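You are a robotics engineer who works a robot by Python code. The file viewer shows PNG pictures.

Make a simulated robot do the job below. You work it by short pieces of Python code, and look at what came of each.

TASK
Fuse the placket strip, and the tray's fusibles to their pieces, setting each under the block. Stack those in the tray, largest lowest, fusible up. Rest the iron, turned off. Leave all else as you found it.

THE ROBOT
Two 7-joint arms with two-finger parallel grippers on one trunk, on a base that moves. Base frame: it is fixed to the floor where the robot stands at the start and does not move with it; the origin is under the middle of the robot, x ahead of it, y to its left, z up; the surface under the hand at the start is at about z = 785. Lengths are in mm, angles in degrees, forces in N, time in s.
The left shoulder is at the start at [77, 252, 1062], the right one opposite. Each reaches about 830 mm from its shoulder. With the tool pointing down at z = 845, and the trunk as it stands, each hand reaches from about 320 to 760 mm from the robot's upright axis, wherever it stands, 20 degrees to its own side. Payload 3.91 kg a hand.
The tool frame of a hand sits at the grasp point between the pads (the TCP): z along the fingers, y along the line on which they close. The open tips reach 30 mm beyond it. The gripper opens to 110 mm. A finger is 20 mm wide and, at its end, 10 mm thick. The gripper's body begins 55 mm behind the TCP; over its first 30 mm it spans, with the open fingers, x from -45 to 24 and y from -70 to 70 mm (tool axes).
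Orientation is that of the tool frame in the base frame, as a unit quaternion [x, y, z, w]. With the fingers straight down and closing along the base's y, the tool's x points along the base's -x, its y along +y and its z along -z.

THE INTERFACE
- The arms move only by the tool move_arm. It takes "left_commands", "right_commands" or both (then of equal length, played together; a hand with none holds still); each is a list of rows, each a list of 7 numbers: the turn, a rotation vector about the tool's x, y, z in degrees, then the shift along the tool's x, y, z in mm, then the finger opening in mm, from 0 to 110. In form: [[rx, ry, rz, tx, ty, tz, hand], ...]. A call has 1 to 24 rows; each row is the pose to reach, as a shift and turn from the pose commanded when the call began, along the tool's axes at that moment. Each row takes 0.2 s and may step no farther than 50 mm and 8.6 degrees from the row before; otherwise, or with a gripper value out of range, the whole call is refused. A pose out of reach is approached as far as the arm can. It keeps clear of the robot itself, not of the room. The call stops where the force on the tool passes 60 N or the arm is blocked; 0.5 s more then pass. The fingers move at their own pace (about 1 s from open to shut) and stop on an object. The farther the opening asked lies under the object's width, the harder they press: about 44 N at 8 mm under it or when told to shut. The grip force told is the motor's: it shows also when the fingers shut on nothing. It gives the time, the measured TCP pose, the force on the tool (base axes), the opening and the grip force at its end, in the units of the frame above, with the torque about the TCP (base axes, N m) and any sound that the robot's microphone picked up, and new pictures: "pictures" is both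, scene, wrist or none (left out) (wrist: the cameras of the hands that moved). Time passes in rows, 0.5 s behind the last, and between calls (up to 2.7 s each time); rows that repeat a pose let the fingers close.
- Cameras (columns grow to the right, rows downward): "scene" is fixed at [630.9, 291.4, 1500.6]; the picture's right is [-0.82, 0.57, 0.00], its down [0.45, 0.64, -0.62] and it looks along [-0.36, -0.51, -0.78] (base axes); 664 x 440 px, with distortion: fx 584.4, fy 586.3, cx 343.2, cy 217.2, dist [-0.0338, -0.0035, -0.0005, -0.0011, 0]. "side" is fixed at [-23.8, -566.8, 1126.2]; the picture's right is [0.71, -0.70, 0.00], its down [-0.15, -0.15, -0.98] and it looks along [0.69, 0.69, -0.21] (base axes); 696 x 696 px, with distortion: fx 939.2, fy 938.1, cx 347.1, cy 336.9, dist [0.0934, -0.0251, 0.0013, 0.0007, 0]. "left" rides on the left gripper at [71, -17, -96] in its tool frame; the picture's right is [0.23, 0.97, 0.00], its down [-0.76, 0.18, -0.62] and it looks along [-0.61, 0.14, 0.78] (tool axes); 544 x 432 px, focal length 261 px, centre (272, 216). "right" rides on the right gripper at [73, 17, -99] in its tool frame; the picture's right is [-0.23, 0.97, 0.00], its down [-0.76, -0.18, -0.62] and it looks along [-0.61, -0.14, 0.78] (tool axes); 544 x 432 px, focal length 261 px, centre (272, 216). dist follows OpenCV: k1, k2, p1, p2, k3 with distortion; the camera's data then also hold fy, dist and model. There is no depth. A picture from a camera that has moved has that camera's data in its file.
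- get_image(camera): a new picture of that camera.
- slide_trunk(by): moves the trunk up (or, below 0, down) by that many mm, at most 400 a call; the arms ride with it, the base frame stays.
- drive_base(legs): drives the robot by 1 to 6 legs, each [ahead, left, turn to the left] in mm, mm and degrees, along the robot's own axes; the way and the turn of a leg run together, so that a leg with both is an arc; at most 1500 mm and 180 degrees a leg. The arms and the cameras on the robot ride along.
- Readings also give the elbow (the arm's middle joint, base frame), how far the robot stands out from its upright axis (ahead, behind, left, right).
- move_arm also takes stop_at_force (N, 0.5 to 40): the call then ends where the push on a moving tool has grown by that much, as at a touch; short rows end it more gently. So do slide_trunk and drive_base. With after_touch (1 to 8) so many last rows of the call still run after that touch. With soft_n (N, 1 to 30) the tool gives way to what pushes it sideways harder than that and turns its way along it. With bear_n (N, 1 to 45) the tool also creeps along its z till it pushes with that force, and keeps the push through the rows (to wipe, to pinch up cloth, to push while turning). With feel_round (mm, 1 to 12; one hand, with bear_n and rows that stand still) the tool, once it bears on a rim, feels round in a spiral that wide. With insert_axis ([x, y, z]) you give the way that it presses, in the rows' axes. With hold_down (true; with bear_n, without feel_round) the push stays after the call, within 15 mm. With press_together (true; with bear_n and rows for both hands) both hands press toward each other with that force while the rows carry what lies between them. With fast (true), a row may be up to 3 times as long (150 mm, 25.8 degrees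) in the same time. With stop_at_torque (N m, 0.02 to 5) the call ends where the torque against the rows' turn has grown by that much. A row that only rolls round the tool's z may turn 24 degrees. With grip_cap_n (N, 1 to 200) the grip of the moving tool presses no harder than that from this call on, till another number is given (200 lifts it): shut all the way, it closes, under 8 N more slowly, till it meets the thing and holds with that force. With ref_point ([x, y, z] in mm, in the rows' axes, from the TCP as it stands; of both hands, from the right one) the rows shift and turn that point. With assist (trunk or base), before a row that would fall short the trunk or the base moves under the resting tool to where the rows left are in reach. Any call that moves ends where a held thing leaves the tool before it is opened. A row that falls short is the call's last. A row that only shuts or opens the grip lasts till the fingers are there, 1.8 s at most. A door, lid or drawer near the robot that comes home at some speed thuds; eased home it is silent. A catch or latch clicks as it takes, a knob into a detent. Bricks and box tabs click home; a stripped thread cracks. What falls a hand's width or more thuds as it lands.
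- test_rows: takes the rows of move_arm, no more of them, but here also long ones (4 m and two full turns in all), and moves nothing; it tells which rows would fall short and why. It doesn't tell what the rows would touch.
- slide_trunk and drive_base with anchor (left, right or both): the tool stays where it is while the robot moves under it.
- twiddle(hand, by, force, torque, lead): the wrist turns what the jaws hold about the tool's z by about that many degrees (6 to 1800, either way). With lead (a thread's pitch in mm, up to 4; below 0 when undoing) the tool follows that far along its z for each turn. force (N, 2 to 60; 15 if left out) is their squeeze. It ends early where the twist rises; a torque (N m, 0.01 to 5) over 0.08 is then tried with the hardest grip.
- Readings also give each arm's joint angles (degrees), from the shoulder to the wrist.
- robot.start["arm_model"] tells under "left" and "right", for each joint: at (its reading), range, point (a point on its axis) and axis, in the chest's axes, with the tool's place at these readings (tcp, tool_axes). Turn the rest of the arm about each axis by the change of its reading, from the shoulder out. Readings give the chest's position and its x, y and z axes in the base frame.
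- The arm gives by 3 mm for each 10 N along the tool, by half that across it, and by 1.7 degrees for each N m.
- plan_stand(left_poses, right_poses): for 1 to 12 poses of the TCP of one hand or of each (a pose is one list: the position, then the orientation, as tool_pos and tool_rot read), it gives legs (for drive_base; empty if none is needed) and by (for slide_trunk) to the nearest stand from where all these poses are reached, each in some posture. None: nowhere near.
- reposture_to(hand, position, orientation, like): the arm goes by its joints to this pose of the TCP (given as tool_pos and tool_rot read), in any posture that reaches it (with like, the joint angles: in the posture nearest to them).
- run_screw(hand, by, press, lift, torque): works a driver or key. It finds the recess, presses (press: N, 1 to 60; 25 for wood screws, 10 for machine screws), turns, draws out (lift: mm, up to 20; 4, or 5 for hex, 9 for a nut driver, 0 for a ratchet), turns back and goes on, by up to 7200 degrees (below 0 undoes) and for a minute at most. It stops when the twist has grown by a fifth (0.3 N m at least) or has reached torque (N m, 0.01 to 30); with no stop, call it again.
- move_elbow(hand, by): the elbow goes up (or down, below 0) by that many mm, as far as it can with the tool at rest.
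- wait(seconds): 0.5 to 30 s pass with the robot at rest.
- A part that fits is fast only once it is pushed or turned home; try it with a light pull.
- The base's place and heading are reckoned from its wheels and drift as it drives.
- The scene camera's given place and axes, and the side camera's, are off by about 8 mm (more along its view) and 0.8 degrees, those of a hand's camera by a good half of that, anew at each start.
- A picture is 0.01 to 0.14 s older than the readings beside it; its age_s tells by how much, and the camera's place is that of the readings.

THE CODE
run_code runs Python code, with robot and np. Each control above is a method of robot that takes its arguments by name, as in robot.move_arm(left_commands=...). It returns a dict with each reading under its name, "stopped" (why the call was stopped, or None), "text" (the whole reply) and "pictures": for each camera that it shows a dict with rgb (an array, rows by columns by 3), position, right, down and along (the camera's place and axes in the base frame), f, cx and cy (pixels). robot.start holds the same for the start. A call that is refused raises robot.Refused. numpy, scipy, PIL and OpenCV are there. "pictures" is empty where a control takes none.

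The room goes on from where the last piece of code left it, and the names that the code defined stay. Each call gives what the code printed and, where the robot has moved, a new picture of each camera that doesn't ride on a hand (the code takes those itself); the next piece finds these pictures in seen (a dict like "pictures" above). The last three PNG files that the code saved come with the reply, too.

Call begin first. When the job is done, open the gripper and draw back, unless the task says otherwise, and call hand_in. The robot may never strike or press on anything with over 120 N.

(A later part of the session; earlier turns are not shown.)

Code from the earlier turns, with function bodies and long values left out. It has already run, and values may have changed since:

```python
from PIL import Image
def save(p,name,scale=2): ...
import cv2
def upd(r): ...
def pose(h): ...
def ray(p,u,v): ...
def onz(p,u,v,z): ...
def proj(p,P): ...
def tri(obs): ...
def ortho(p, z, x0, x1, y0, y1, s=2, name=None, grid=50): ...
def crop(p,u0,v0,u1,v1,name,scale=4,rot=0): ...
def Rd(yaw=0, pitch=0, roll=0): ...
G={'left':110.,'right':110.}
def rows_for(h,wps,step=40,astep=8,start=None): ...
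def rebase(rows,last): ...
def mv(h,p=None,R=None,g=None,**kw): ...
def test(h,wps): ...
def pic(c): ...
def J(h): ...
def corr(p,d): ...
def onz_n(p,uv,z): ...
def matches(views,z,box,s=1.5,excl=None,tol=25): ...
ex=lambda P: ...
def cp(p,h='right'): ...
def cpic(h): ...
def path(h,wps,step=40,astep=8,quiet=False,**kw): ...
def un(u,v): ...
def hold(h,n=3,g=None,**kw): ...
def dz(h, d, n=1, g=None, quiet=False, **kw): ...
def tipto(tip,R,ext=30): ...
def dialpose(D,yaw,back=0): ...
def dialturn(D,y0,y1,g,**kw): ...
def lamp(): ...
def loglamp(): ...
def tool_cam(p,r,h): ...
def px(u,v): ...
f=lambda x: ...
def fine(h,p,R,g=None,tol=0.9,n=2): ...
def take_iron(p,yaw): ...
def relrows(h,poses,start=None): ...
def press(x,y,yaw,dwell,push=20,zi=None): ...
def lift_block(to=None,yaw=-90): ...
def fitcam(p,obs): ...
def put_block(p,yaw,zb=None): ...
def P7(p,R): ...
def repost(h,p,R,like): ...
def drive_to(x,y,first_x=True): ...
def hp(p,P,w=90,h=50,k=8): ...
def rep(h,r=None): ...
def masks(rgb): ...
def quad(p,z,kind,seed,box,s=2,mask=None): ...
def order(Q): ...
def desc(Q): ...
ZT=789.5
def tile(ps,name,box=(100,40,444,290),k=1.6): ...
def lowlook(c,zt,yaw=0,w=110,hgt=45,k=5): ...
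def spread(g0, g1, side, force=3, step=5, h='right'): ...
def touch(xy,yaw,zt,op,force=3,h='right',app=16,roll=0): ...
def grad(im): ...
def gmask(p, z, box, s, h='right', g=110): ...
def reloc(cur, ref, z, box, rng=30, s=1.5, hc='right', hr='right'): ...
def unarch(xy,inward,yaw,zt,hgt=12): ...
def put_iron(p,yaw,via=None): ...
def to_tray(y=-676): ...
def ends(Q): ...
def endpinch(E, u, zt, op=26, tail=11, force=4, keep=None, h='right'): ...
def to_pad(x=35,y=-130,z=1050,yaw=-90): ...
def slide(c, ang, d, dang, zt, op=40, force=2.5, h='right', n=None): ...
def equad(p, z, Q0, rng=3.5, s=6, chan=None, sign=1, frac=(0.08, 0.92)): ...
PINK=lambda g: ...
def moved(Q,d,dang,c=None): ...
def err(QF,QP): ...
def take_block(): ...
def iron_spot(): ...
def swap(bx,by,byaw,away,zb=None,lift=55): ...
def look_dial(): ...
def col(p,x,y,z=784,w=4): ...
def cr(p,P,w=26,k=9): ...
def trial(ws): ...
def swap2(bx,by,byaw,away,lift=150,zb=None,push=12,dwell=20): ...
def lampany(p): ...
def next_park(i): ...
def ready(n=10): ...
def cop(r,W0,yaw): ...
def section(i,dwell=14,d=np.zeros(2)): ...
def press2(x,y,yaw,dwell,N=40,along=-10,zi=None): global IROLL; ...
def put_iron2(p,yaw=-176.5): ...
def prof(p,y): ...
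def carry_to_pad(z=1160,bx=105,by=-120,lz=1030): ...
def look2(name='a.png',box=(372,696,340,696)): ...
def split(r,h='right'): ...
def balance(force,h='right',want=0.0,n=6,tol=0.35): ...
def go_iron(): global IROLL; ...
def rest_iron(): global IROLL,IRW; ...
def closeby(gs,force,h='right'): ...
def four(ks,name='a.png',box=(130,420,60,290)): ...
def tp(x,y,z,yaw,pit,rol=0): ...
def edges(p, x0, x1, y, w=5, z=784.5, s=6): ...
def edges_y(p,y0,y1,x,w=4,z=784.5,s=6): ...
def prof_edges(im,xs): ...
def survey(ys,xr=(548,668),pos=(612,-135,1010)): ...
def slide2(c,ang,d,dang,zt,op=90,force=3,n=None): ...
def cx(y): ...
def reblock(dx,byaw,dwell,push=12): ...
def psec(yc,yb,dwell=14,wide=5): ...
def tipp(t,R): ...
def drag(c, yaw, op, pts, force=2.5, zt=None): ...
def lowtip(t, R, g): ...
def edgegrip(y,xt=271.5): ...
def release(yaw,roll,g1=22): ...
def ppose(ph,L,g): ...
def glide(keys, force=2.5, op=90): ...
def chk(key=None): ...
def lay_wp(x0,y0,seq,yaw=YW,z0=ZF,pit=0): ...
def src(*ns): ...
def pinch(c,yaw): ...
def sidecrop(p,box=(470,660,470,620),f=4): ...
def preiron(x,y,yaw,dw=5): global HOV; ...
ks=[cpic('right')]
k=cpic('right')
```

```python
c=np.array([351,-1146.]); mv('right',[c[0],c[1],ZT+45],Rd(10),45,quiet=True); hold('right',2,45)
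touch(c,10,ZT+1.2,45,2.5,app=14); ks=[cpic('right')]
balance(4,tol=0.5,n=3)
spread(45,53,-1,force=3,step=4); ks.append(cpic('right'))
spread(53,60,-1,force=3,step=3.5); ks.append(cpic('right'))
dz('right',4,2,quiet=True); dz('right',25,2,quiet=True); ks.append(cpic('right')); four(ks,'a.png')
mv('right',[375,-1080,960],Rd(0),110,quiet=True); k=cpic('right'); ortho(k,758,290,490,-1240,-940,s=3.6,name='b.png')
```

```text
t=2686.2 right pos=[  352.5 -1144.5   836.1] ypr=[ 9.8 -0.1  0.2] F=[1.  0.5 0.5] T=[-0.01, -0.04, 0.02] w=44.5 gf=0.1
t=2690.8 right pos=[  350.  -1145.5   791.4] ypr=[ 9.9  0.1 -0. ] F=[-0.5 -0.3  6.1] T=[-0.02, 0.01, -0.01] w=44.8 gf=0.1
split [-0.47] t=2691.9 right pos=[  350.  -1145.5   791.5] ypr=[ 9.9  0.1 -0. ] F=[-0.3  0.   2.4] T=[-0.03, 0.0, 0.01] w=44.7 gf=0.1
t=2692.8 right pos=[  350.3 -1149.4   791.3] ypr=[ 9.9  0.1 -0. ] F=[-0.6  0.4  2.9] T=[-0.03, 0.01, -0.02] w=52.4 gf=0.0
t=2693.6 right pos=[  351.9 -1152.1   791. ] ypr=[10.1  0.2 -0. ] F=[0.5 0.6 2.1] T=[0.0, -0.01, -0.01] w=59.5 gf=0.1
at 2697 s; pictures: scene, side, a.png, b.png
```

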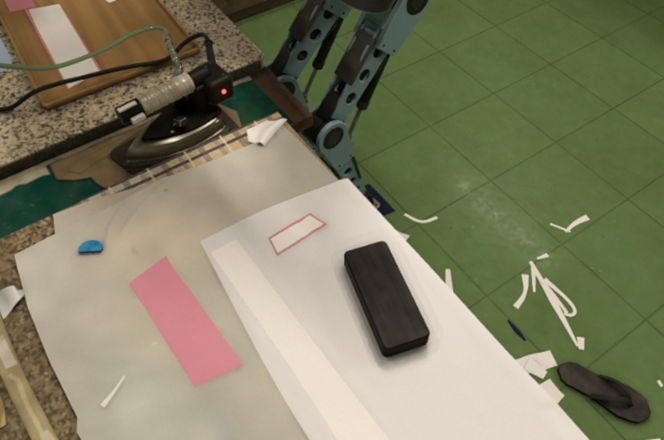

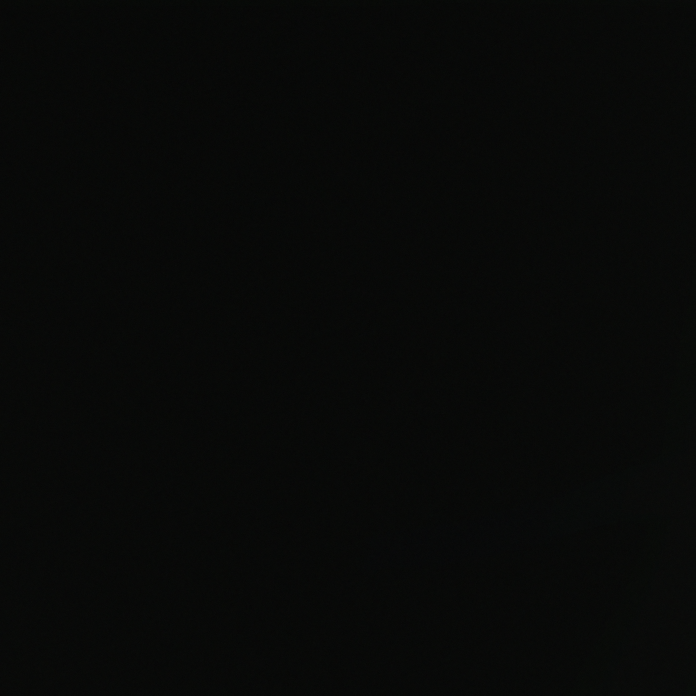

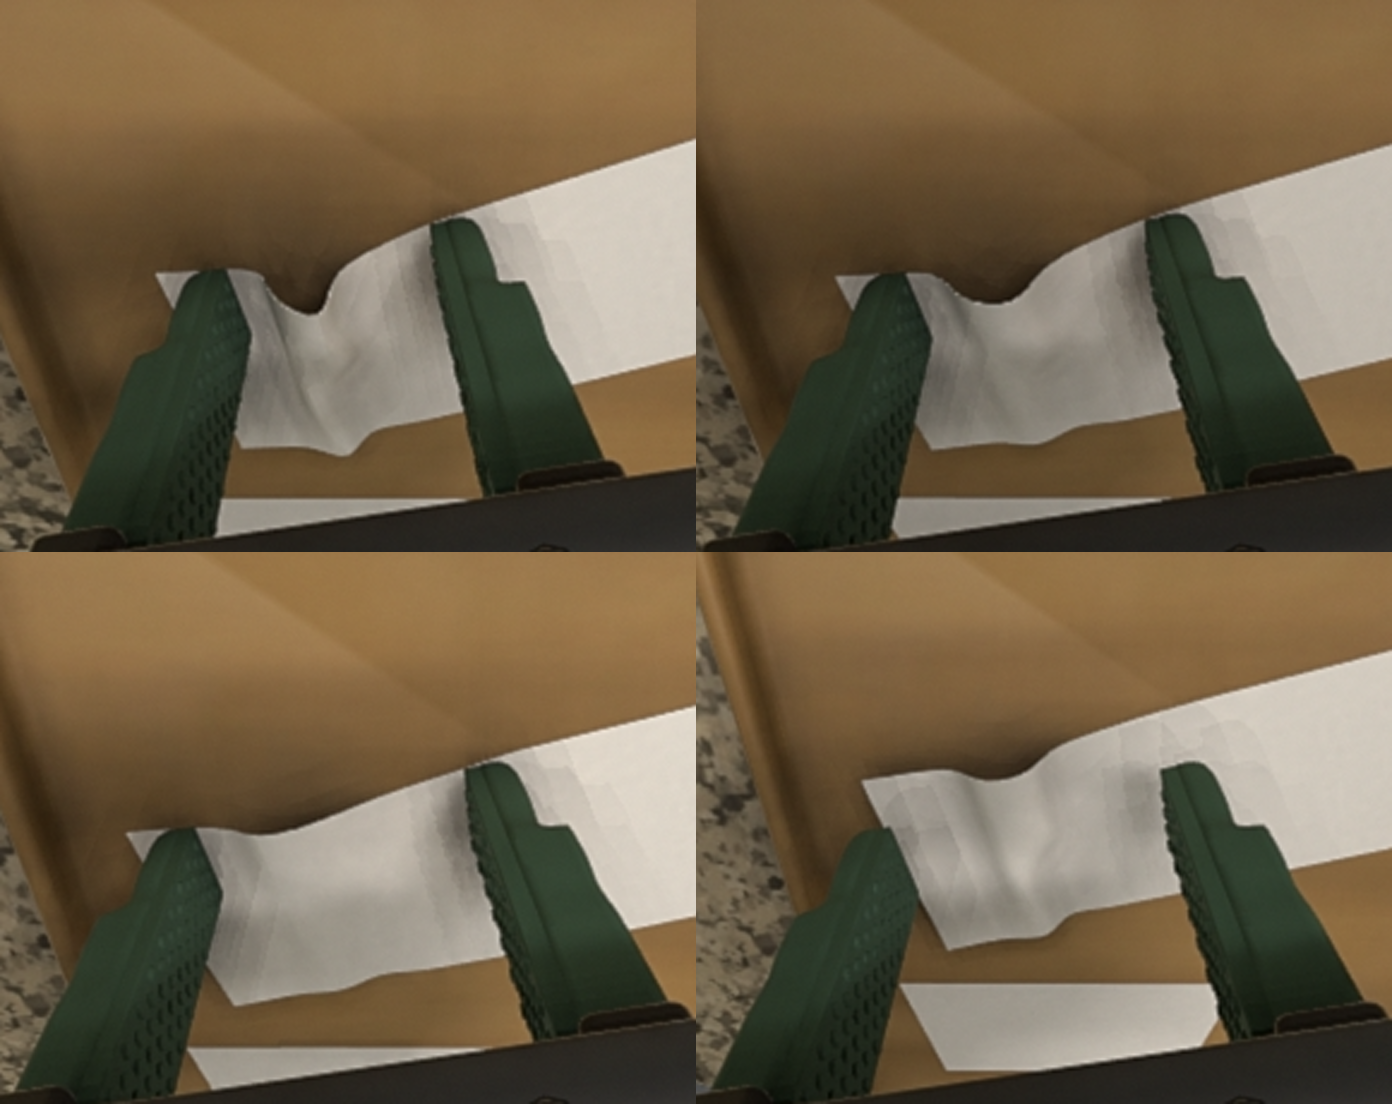

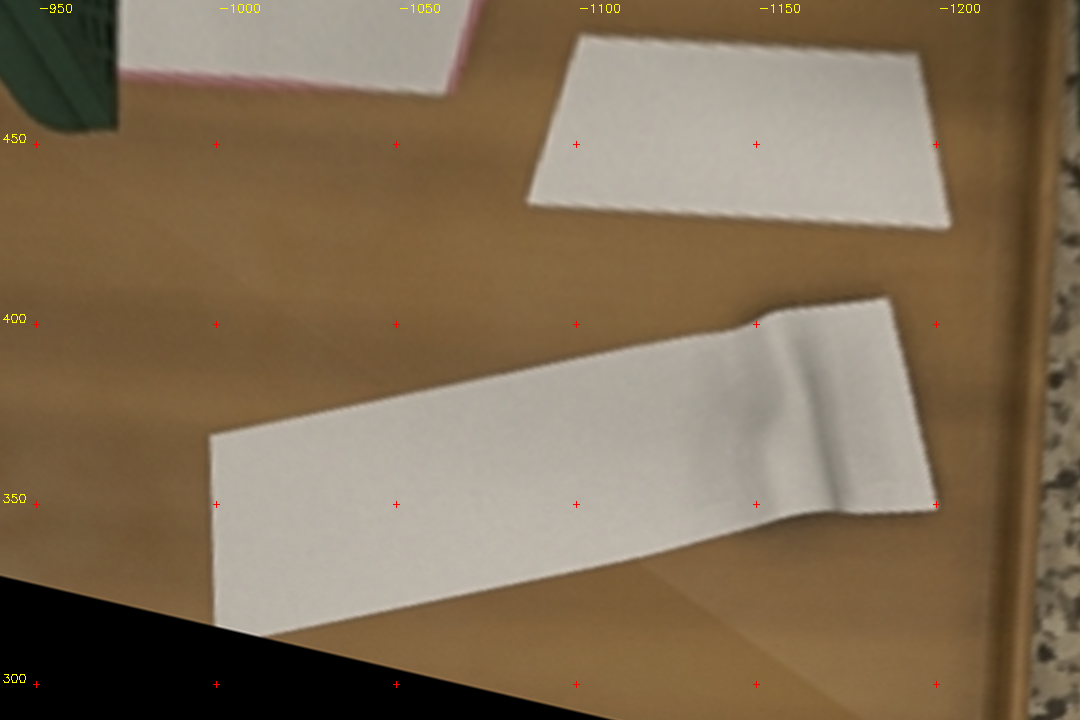

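```python
c=np.array([374.3,-1153.]); yaw=13
mv('right',[c[0],c[1],ZT+70],Rd(yaw),42,quiet=True); hold('right',2,42)
touch(c,yaw,ZT+1.2,42,4,app=12); balance(6,n=3,tol=0.5); ks=[cpic('right')]
closeby([37,32,28,28],4); ks.append(cpic('right'))
closeby([24,20,20],4); ks.append(cpic('right'))
closeby([17,14,14],4); ks.append(cpic('right')); four(ks,'a.png',box=(180,370,90,240))
```

```text
t=2698.3 right pos=[  372.9 -1153.8   857.8] ypr=[13.  -0.5  0.1] F=[ 0.7 -0.4  0.2] T=[0.02, 0.04, 0.0] w=42.2 gf=0.1
t=2701.9 right pos=[  376.8 -1153.3   790.3] ypr=[13.  -0.3  0. ] F=[-0.9  0.1  4.6] T=[0.02, -0.05, -0.01] w=42.2 gf=0.1
split [0.03] t=2702.9 right pos=[  376.8 -1153.3   790.3] ypr=[13.  -0.3  0. ] F=[ 0.1 -0.4  4.9] T=[0.0, -0.04, -0.05] w=42.2 gf=0.0
t=2704.5 right pos=[  376.8 -1153.2   790.2] ypr=[13. -0.  0.] F=[-1.4  0.5  5.7] T=[0.0, -0.03, -0.02] w=27.4 gf=0.1
t=2705.7 right pos=[  376.6 -1152.9   790.3] ypr=[13. -0.  0.] F=[-0.2 -0.2  2. ] T=[0.02, -0.02, -0.01] w=19.3 gf=0.2
t=2706.9 right pos=[  376.8 -1153.2   790.3] ypr=[13.  -0.3  0.3] F=[0.3 0.  3.3] T=[-0.01, -0.01, 0.01] w=13.5 gf=0.1
at 2707 s; pictures: scene, side, a.png
```

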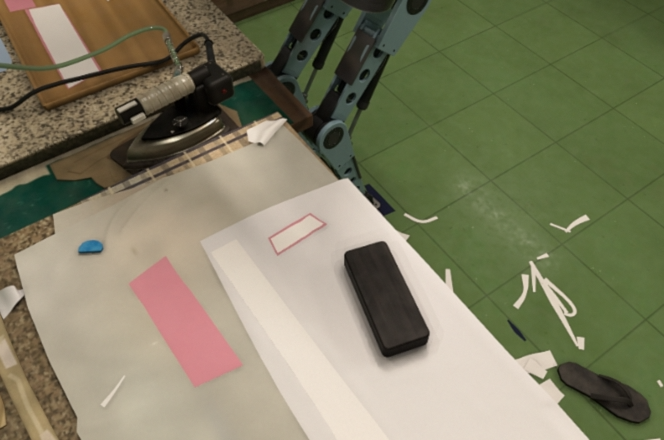

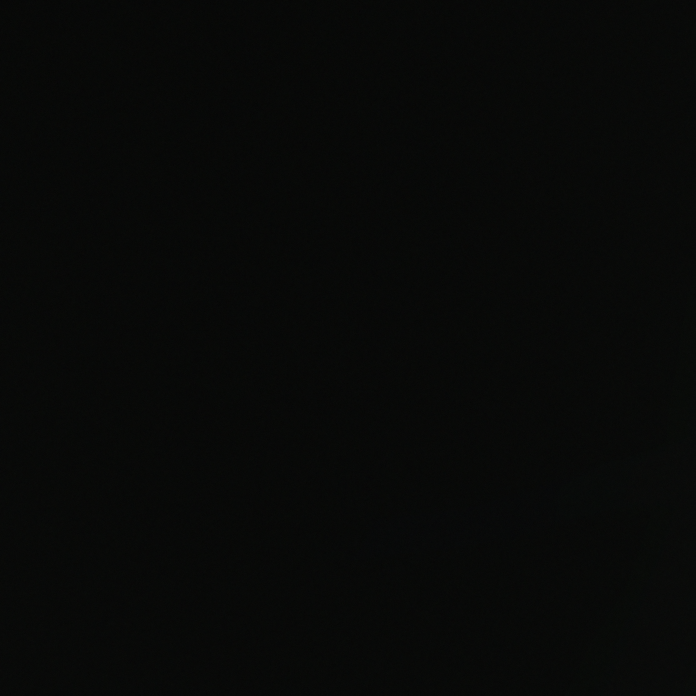

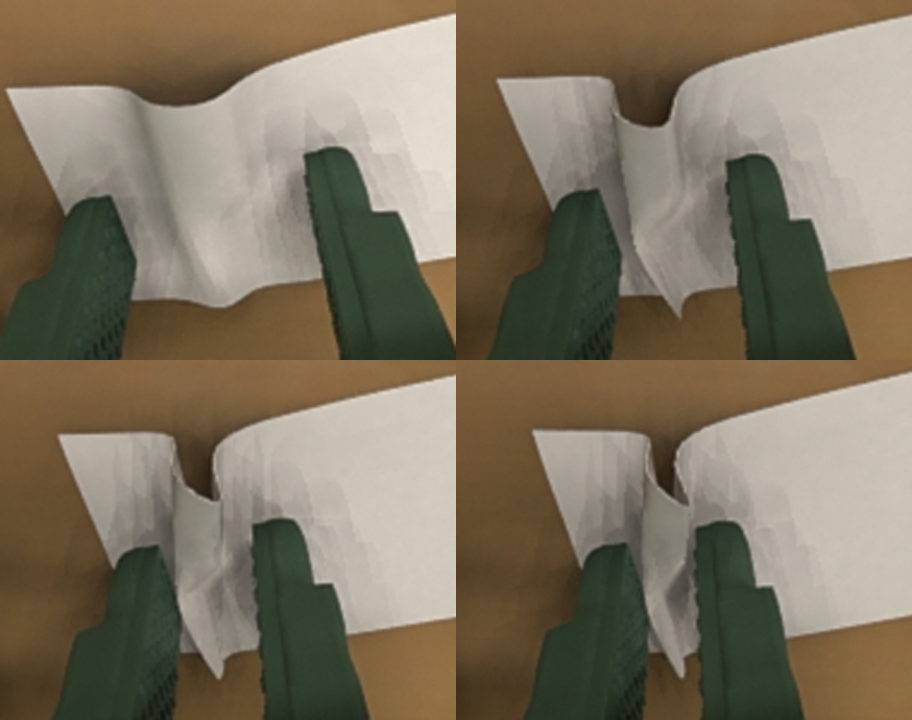

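```python
r=upd(robot.move_arm(right_commands=[[0,0,0,0,0,-2,11],[0,0,0,0,0,-4.5,10],[0,0,0,0,0,-4.5,10]])); G['right']=10; rep('right',r); ks=[cpic('right')]
r=hold('right',3,0); ks.append(cpic('right'))
if r['stopped']: hold('right',3,0)
p,R=pose('right')
path('right',[(p+[-1,6,25],R,0)],step=8); ks.append(cpic('right'))
path('right',[(p+[-6,28,80],R,0)],step=10); ks.append(cpic('right')); four(ks,'a.png')
```

```text
t=2708.0 right pos=[  374.7 -1152.9   794.1] ypr=[13.  -0.3  0.3] F=[-0.8 -0.2  0.1] T=[0.02, 0.02, 0.02] w=10.3 gf=0.3
t=2713.6 right pos=[  374.6 -1152.9   794.1] ypr=[13.  -0.3  0.3] F=[ 0.  -0.2 -0.5] T=[0.0, -0.01, 0.01] w=1.8 gf=5.9
t=2714.8 right pos=[  373.  -1147.6   820.1] ypr=[13.  -0.3  0.3] F=[-0.1  0.8 -0.2] T=[-0.03, 0.01, 0.0] w=1.8 gf=5.6
t=2716.4 right pos=[  369.  -1124.    872.3] ypr=[12.9 -0.3  0.3] F=[ 0.8 -0.1  0.5] T=[0.0, 0.01, 0.01] w=1.8 gf=6.1
at 2716 s; pictures: scene, side, a.png
```

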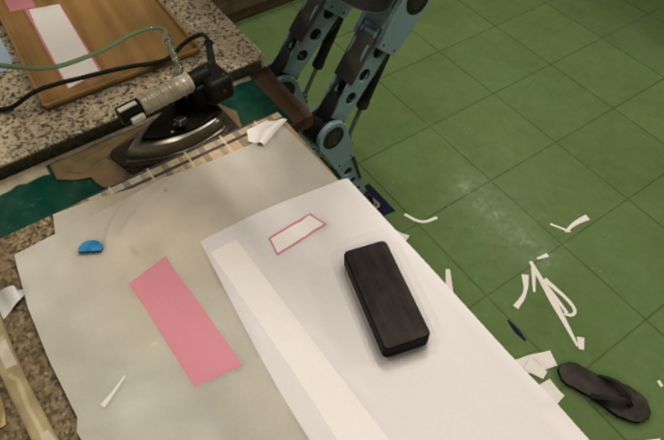

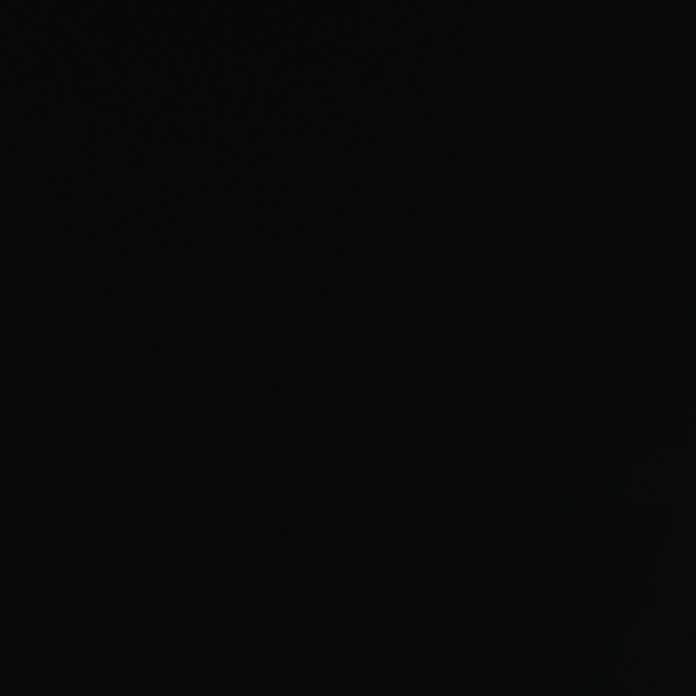

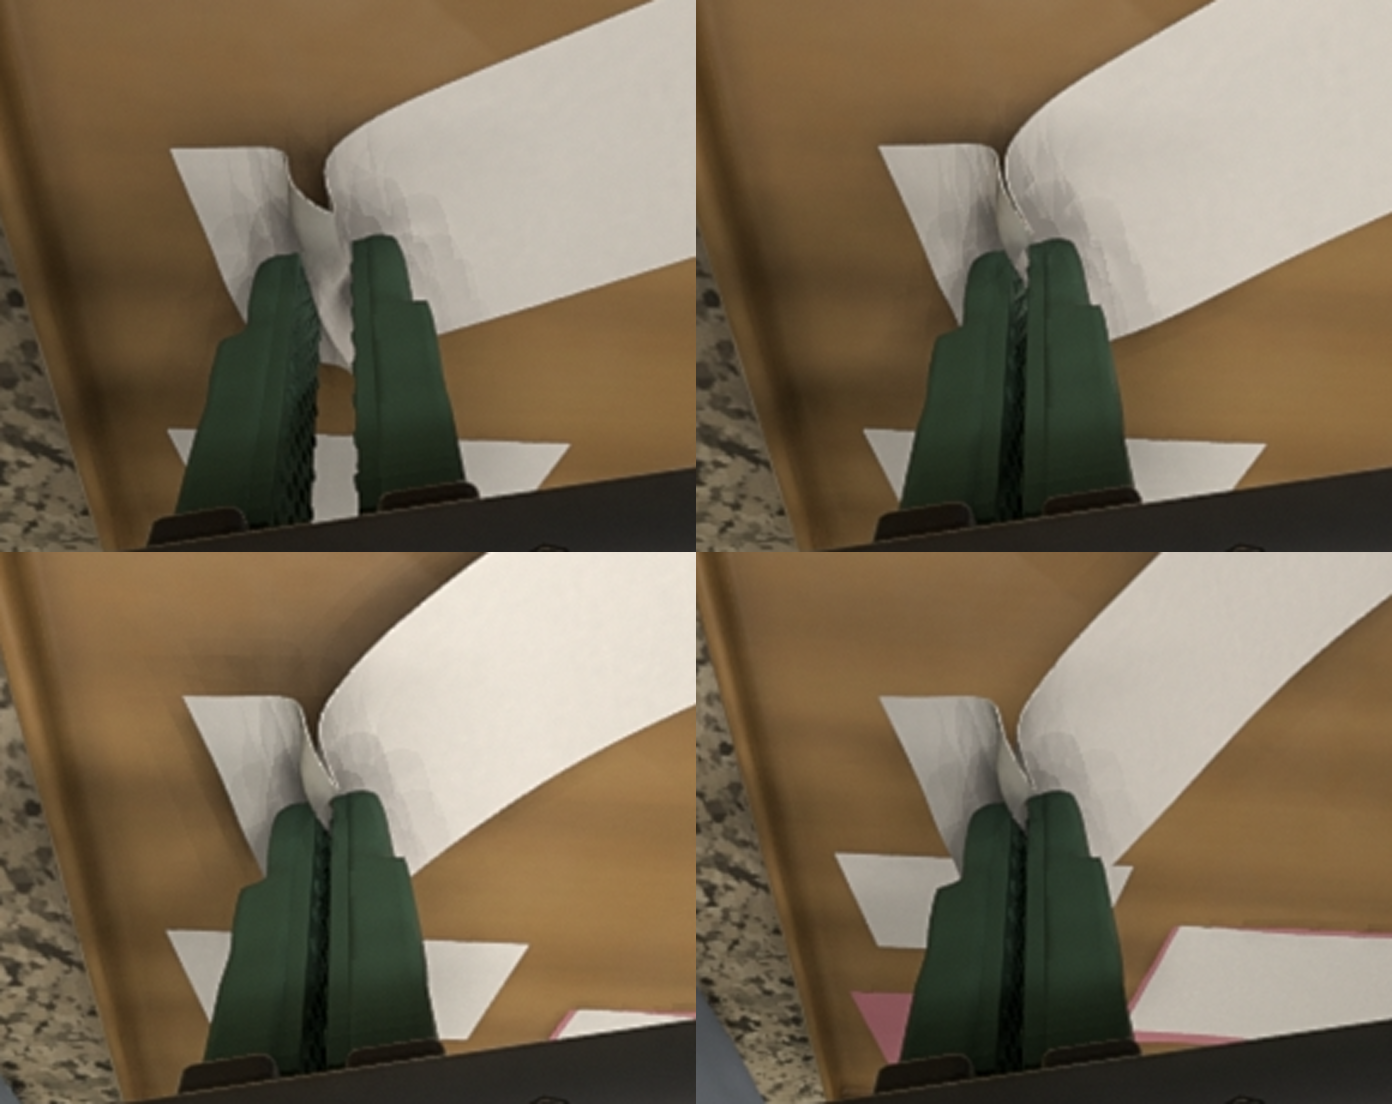

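```python
path('right',[(p+[-8,70,150],R,0),(p+[0,90,220],Rd(6),0),(p+[0,100,290],Rd(0),0)],step=12); k0=cpic('right')
ok=carry_to_pad(z=1110,bx=105,by=-80)
r=mv('right',[610,-110,1030],Rd(0),step=15); robot.wait(seconds=1.5)
k=cpic('right'); ps=cp(pic('scene'),'scene'); pq=cp(pic('side'),'side'); save(k,'r.png',2); save(ps,'s.png',2); save(pq,'q.png',1.5)
```

```text
t=2720.8 right pos=[  374.  -1052.5  1084.5] ypr=[ 0.2 -0.1 -0.2] F=[ 0.5 -0.5 -1.1] T=[-0.03, 0.02, -0.02] w=1.8 gf=5.8
t=2724.0 right pos=[  270.7 -1051.   1109.9] ypr=[ 0.2 -0.  -0.2] F=[0.3 0.4 0.5] T=[0.04, -0.02, -0.01] w=1.8 gf=5.3
right [141.1, 65.2, -75.5, 128.5, -59.8, 110.2, -111.3] elbow [143.5, -1305.5, 1178.3] chest [-14.9, -762.3, 1120.7] base [-64.7, -760.6, -1.0]
base [-63.3, -79.4, -1.4] None
base [103.5, -80.0, -1.6] None
t=2738.0 right pos=[ 610.5 -109.1 1029.4] ypr=[-0.1 -0.   0. ] F=[-0.3 -0.3  0. ] T=[0.02, 0.04, -0.04] w=1.8 gf=5.1
at 2740 s; pictures: scene, side, r.png, s.png, q.png
```

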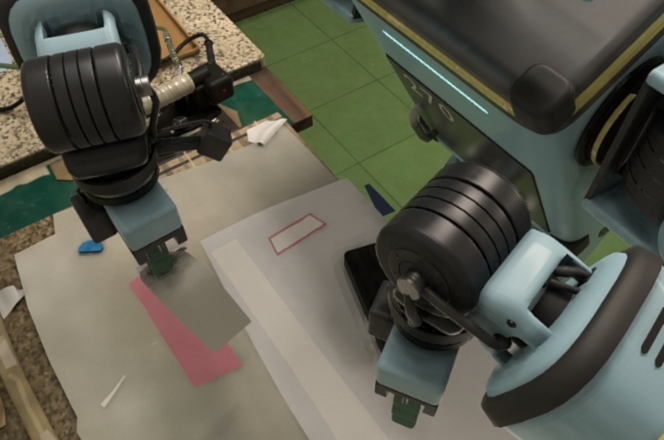

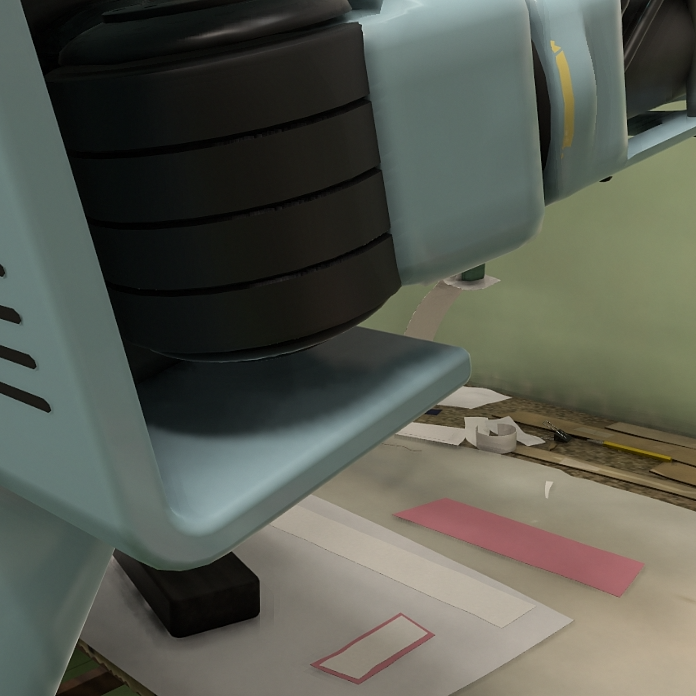

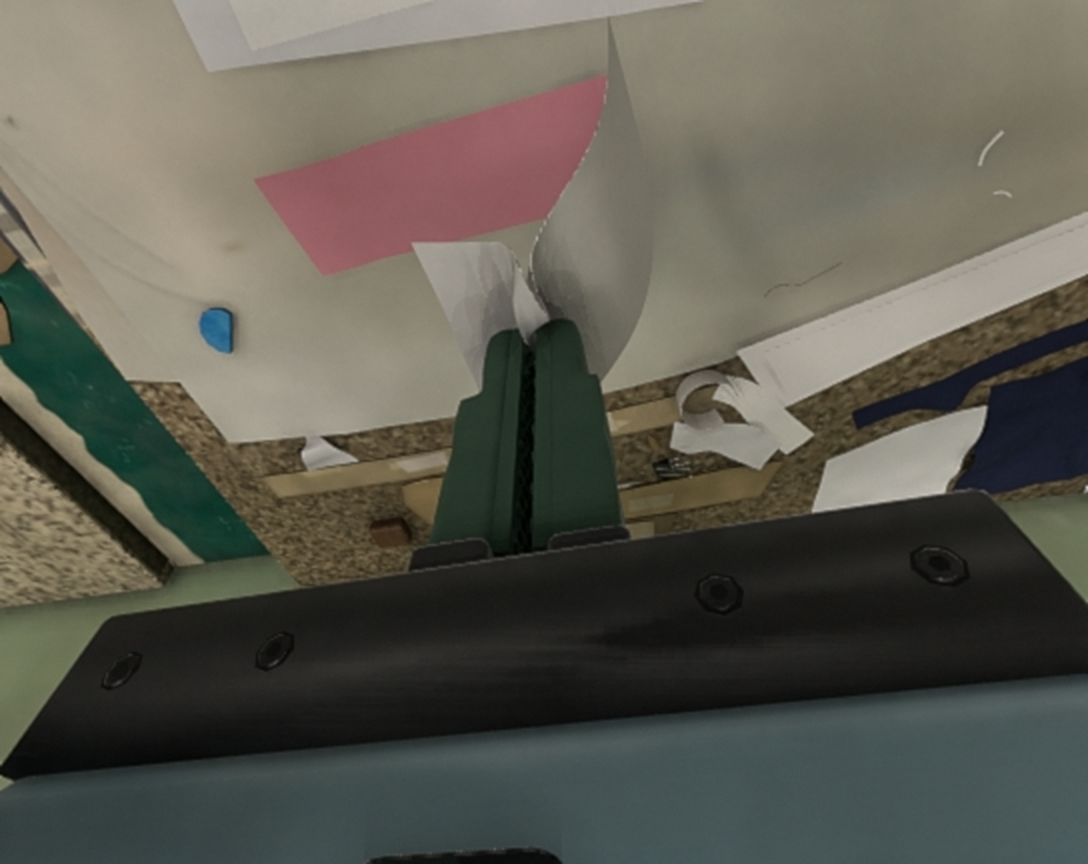

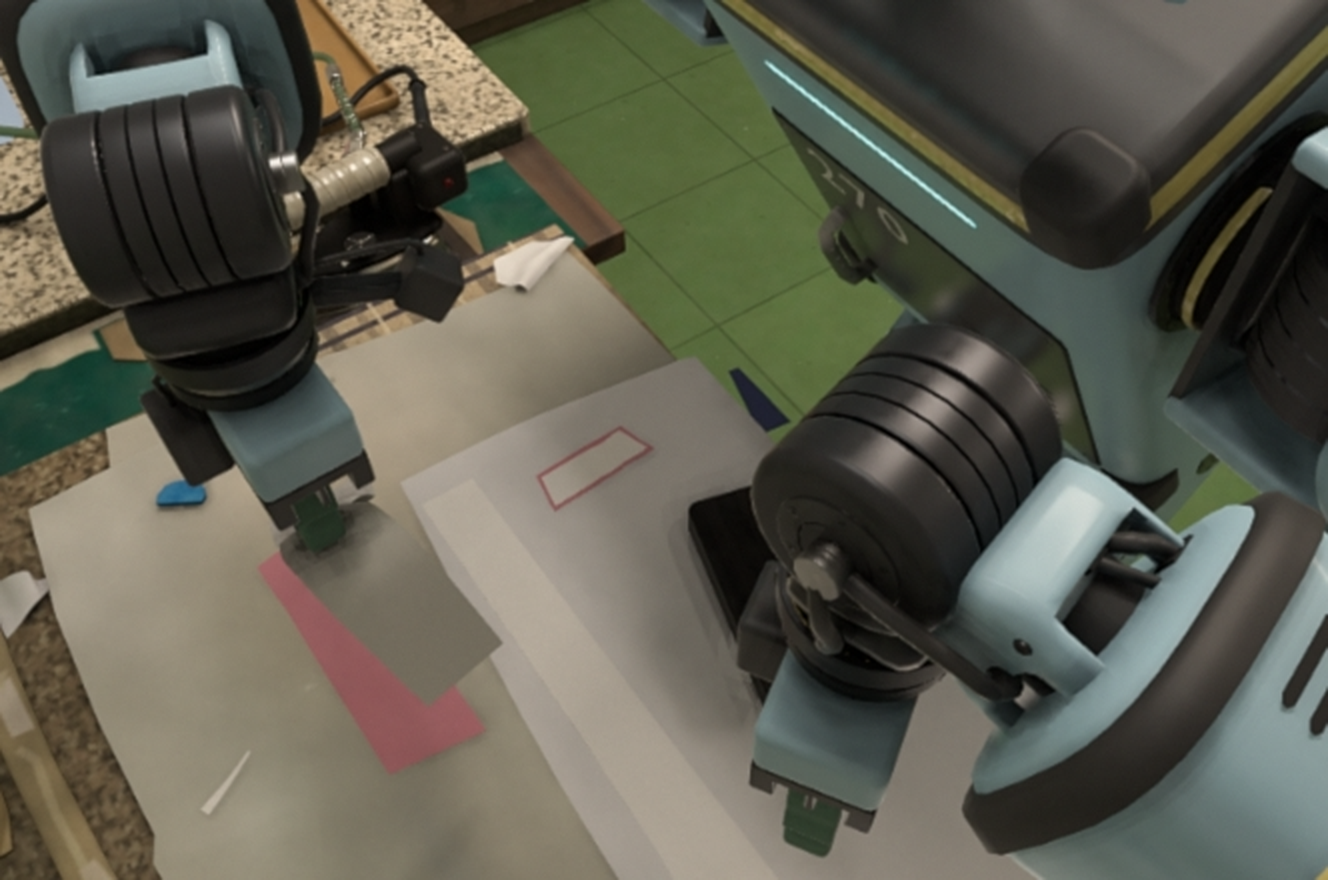

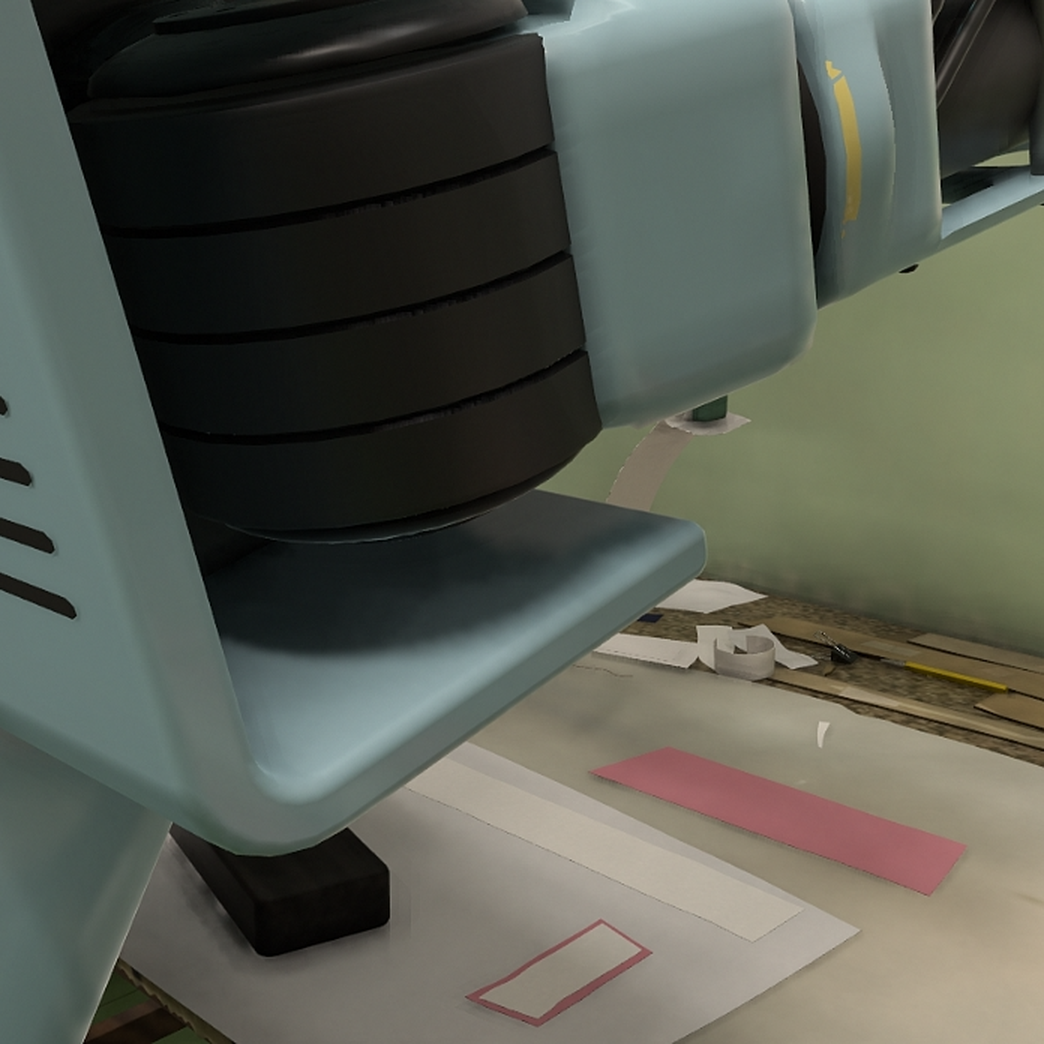

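```python
ortho(k,784.5,520,700,-320,-20,s=3,name='a.png')
p0=ks[1]; print(p0['position']); ortho(p0,759,300,440,-1220,-1020,s=5,name='b.png',grid=25)
for nm,(u,v) in dict(nl=(484,730),fl=(393,772),fr=(259,569)).items(): print(nm,onz(ps,u/2,v/2,784.5))
for nm,(u,v) in dict(nl=(606,75),nr=(254,179),fr=(327,276)).items(): print(nm,onz(k,u/2,v/2,784.5))
```

```text
[  301.8 -1150.7   890.5]
nl [560.5 -43.1 784.5]
fl [621.8 -50.9 784.5]
fr [ 634.  -240.3  784.5]
nl [573.8 -63.5 784.5]
nr [ 576.1 -279.   784.5]
fr [ 641.9 -265.7  784.5]
at 2740 s; pictures: a.png, b.png
```

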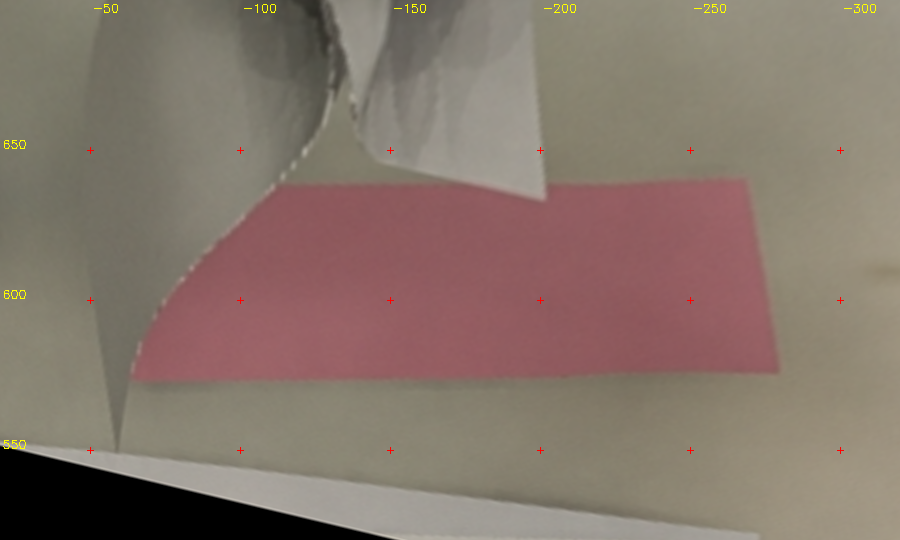

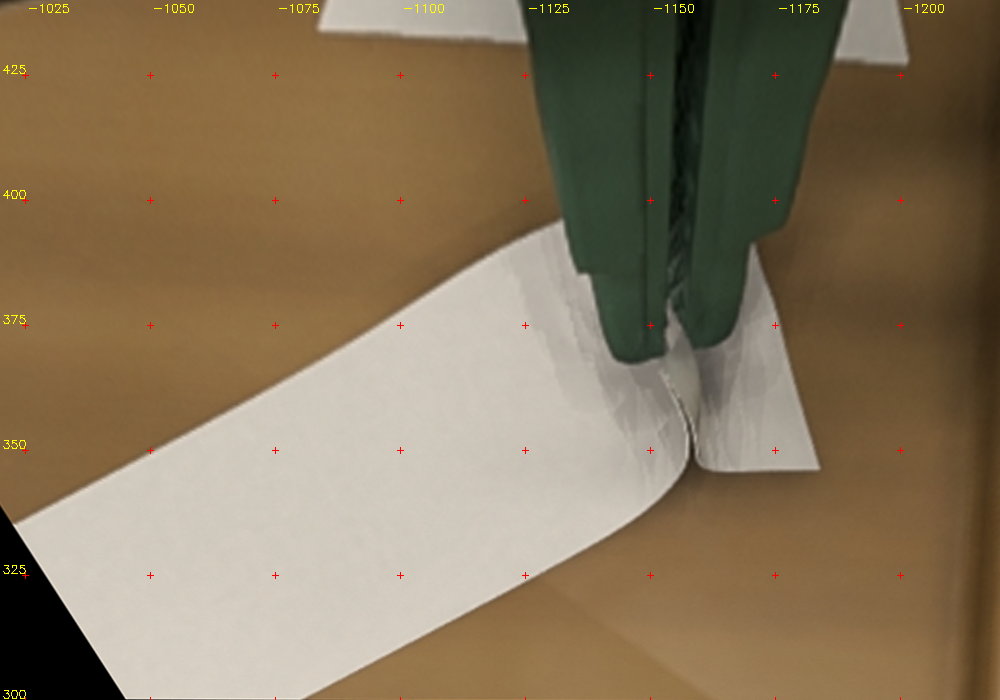

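```python
SO=np.array([13,-21,0.])
def scn(off=None):
    p=dict(cp(pic('scene'),'scene')); p['position']=list(np.array(p['position'])+(SO if off is None else off)); return p
mv('right',[607,-125,985],Rd(-15),step=10,astep=3); robot.wait(seconds=1.5)
k=cpic('right'); ps=scn(); save(k,'r.png',2); Image.fromarray(cv2.resize(ps['rgb'][220:420,80:320],None,fx=4,fy=4,interpolation=cv2.INTER_CUBIC)).save('s.png'); Image.fromarray(sidecrop(pic('side'),(360,660,300,620),3)).save('q.png')
```

```text
t=2740.9 right pos=[ 605.9 -125.1  985.9] ypr=[-14.7  -0.    0.1] F=[-0.3  0.5  1.1] T=[0.0, -0.01, 0.0] w=1.8 gf=5.2
at 2743 s; pictures: scene, side, r.png, s.png, q.png
```

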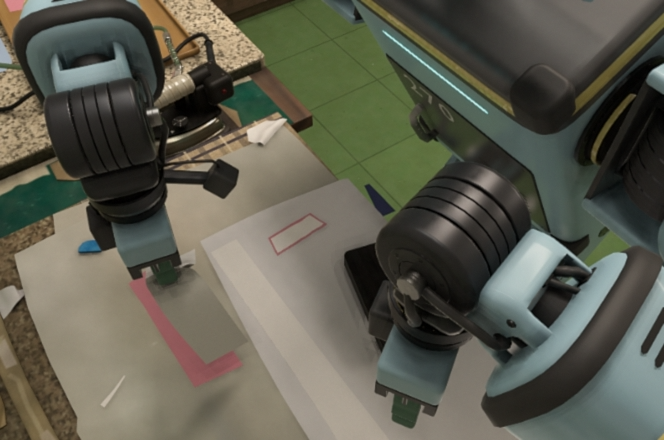

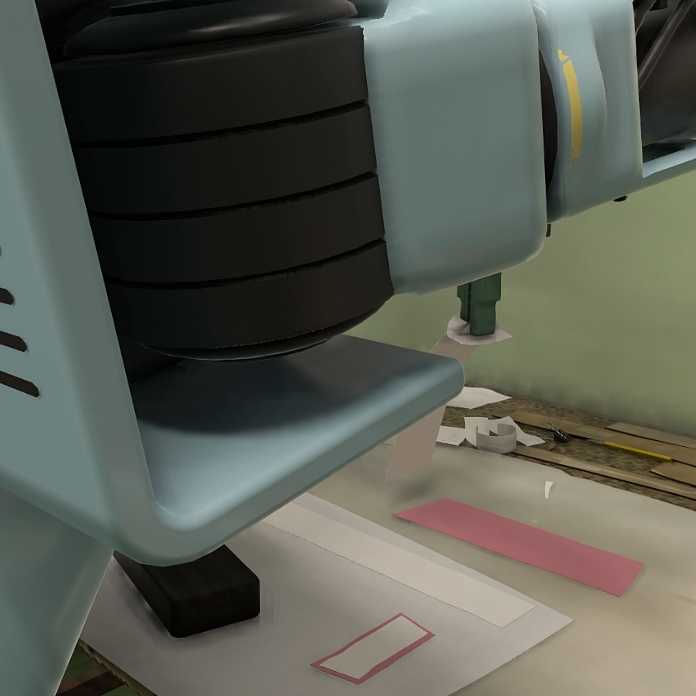

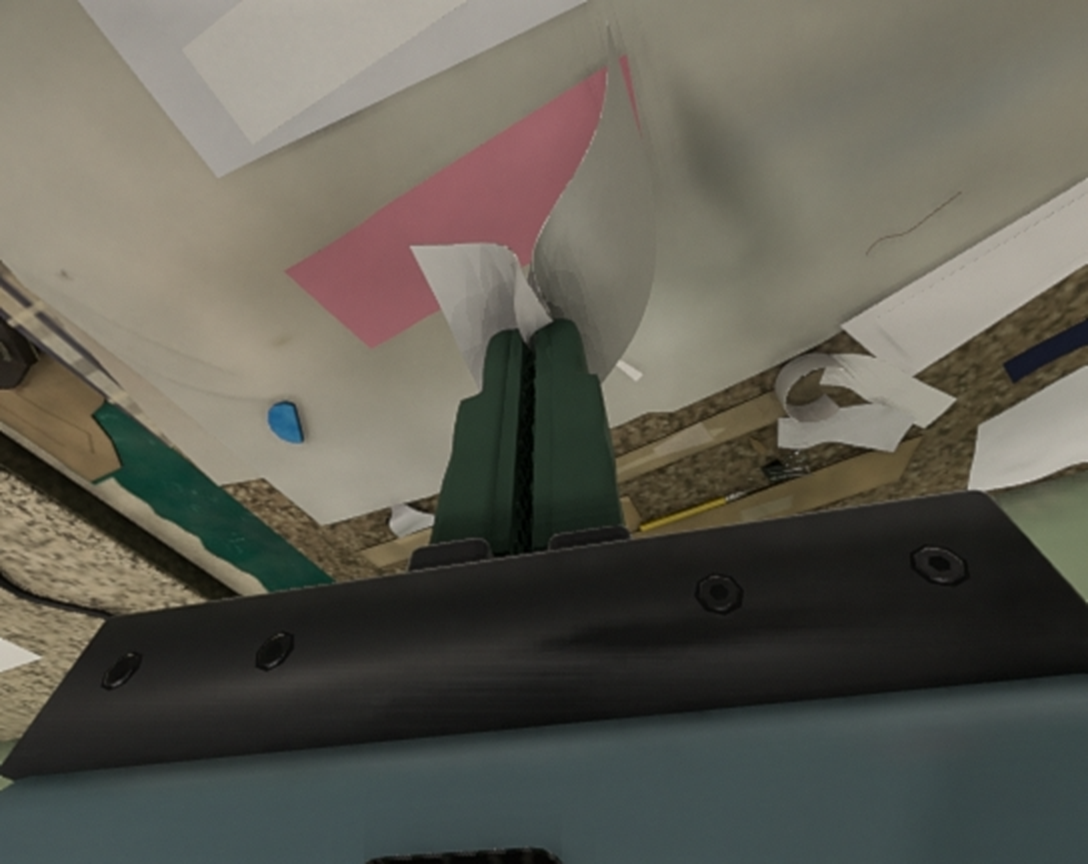

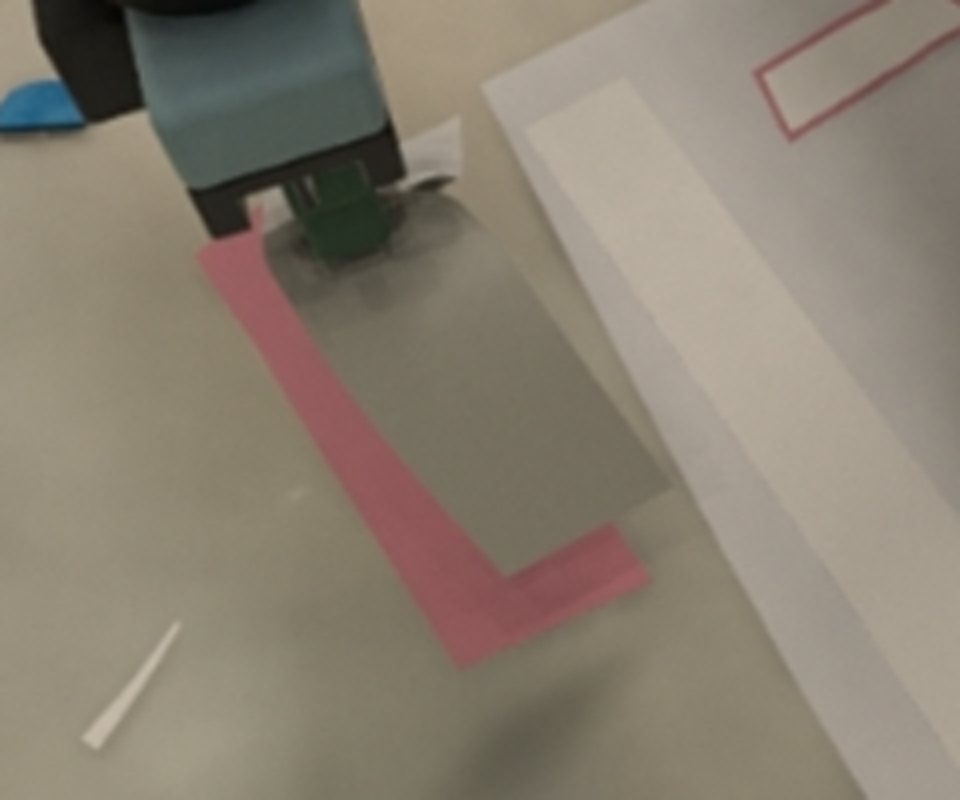

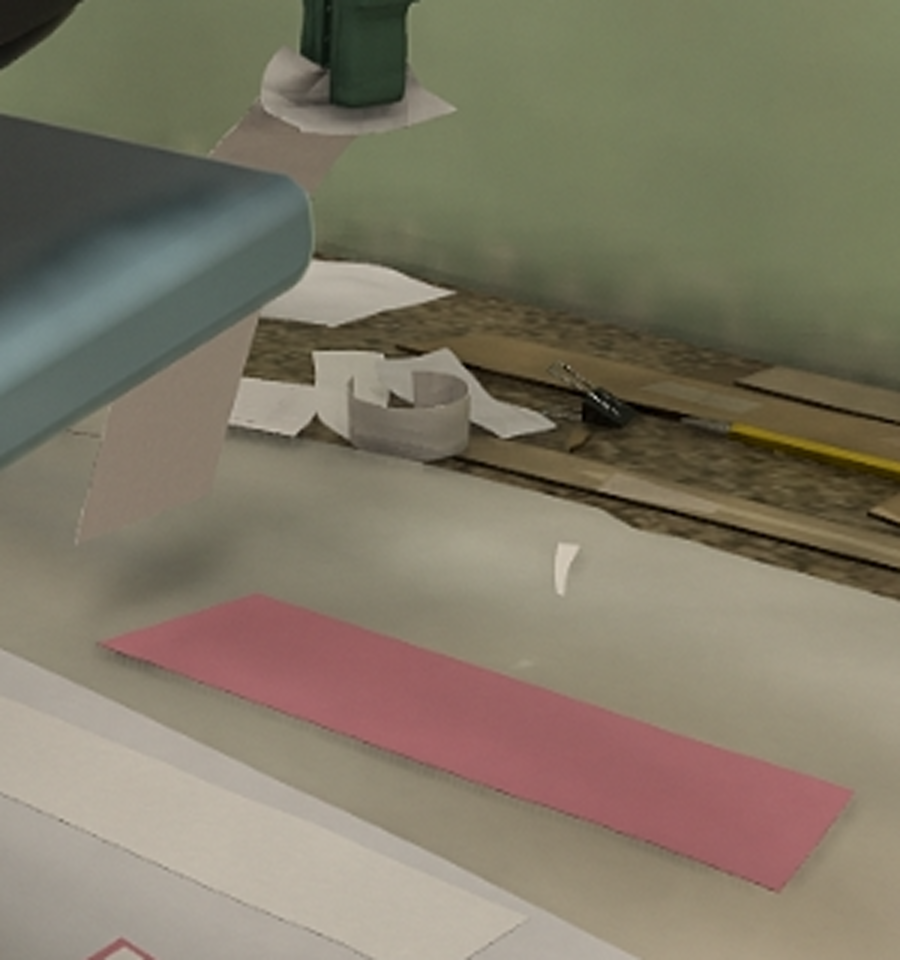

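```python
s0=cp(pic('scene'),'scene'); q0=cp(pic('side'),'side')
def T2(a,b): return tri([(s0,80+(a[0]+0.5)/4-0.5,220+(a[1]+0.5)/4-0.5),(q0,360+(b[0]+0.5)/3-0.5,300+(b[1]+0.5)/3-0.5)])[0]
Fn=T2((672,487),(77,545)); Ff=T2((503,577),(212,496)); Pn=T2((652,578),(97,644)); Pf=T2((461,668),(257,594))
print(Fn,Ff,Pn,Pf); print(Fn-Pn,Ff-Pf)
```

```text
[542.4 -49.9 820.4] [600.3 -53.2 820.2] [558.3 -44.  782.2] [623.5 -52.8 780.7]
[-15.9  -5.8  38.2] [-23.2  -0.3  39.6]
at 2743 s; pictures: none, as the robot has not moved
```

```python
X=607.5; YT=-71.5
def LW(s,h,pit,yaw=-15,dx=0): return tp(X+dx,YT-s,815.5+h,yaw,pit)+(0,)
path('right',[LW(53,148,7,dx=1)],step=6,astep=2,quiet=True); robot.wait(seconds=1.0)
def pair_pic():
    s=cp(pic('scene'),'scene'); q=cp(pic('side'),'side')
    a=cv2.resize(s['rgb'][240:410,100:290],None,fx=3,fy=3,interpolation=cv2.INTER_CUBIC); b=cv2.resize(q['rgb'][440:610,370:660],None,fx=3,fy=3,interpolation=cv2.INTER_CUBIC)
    return np.hstack([a,b])
ims=[pair_pic()]
path('right',[LW(54,134,7,dx=1),LW(64,126,7,dx=1)],step=4,astep=2,quiet=True); ims.append(pair_pic())
Image.fromarray(np.vstack(ims)).save('a.png'); save(cpic('right'),'r.png',1.6)
```

```text
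at 2747 s; pictures: scene, side, a.png, r.png
```

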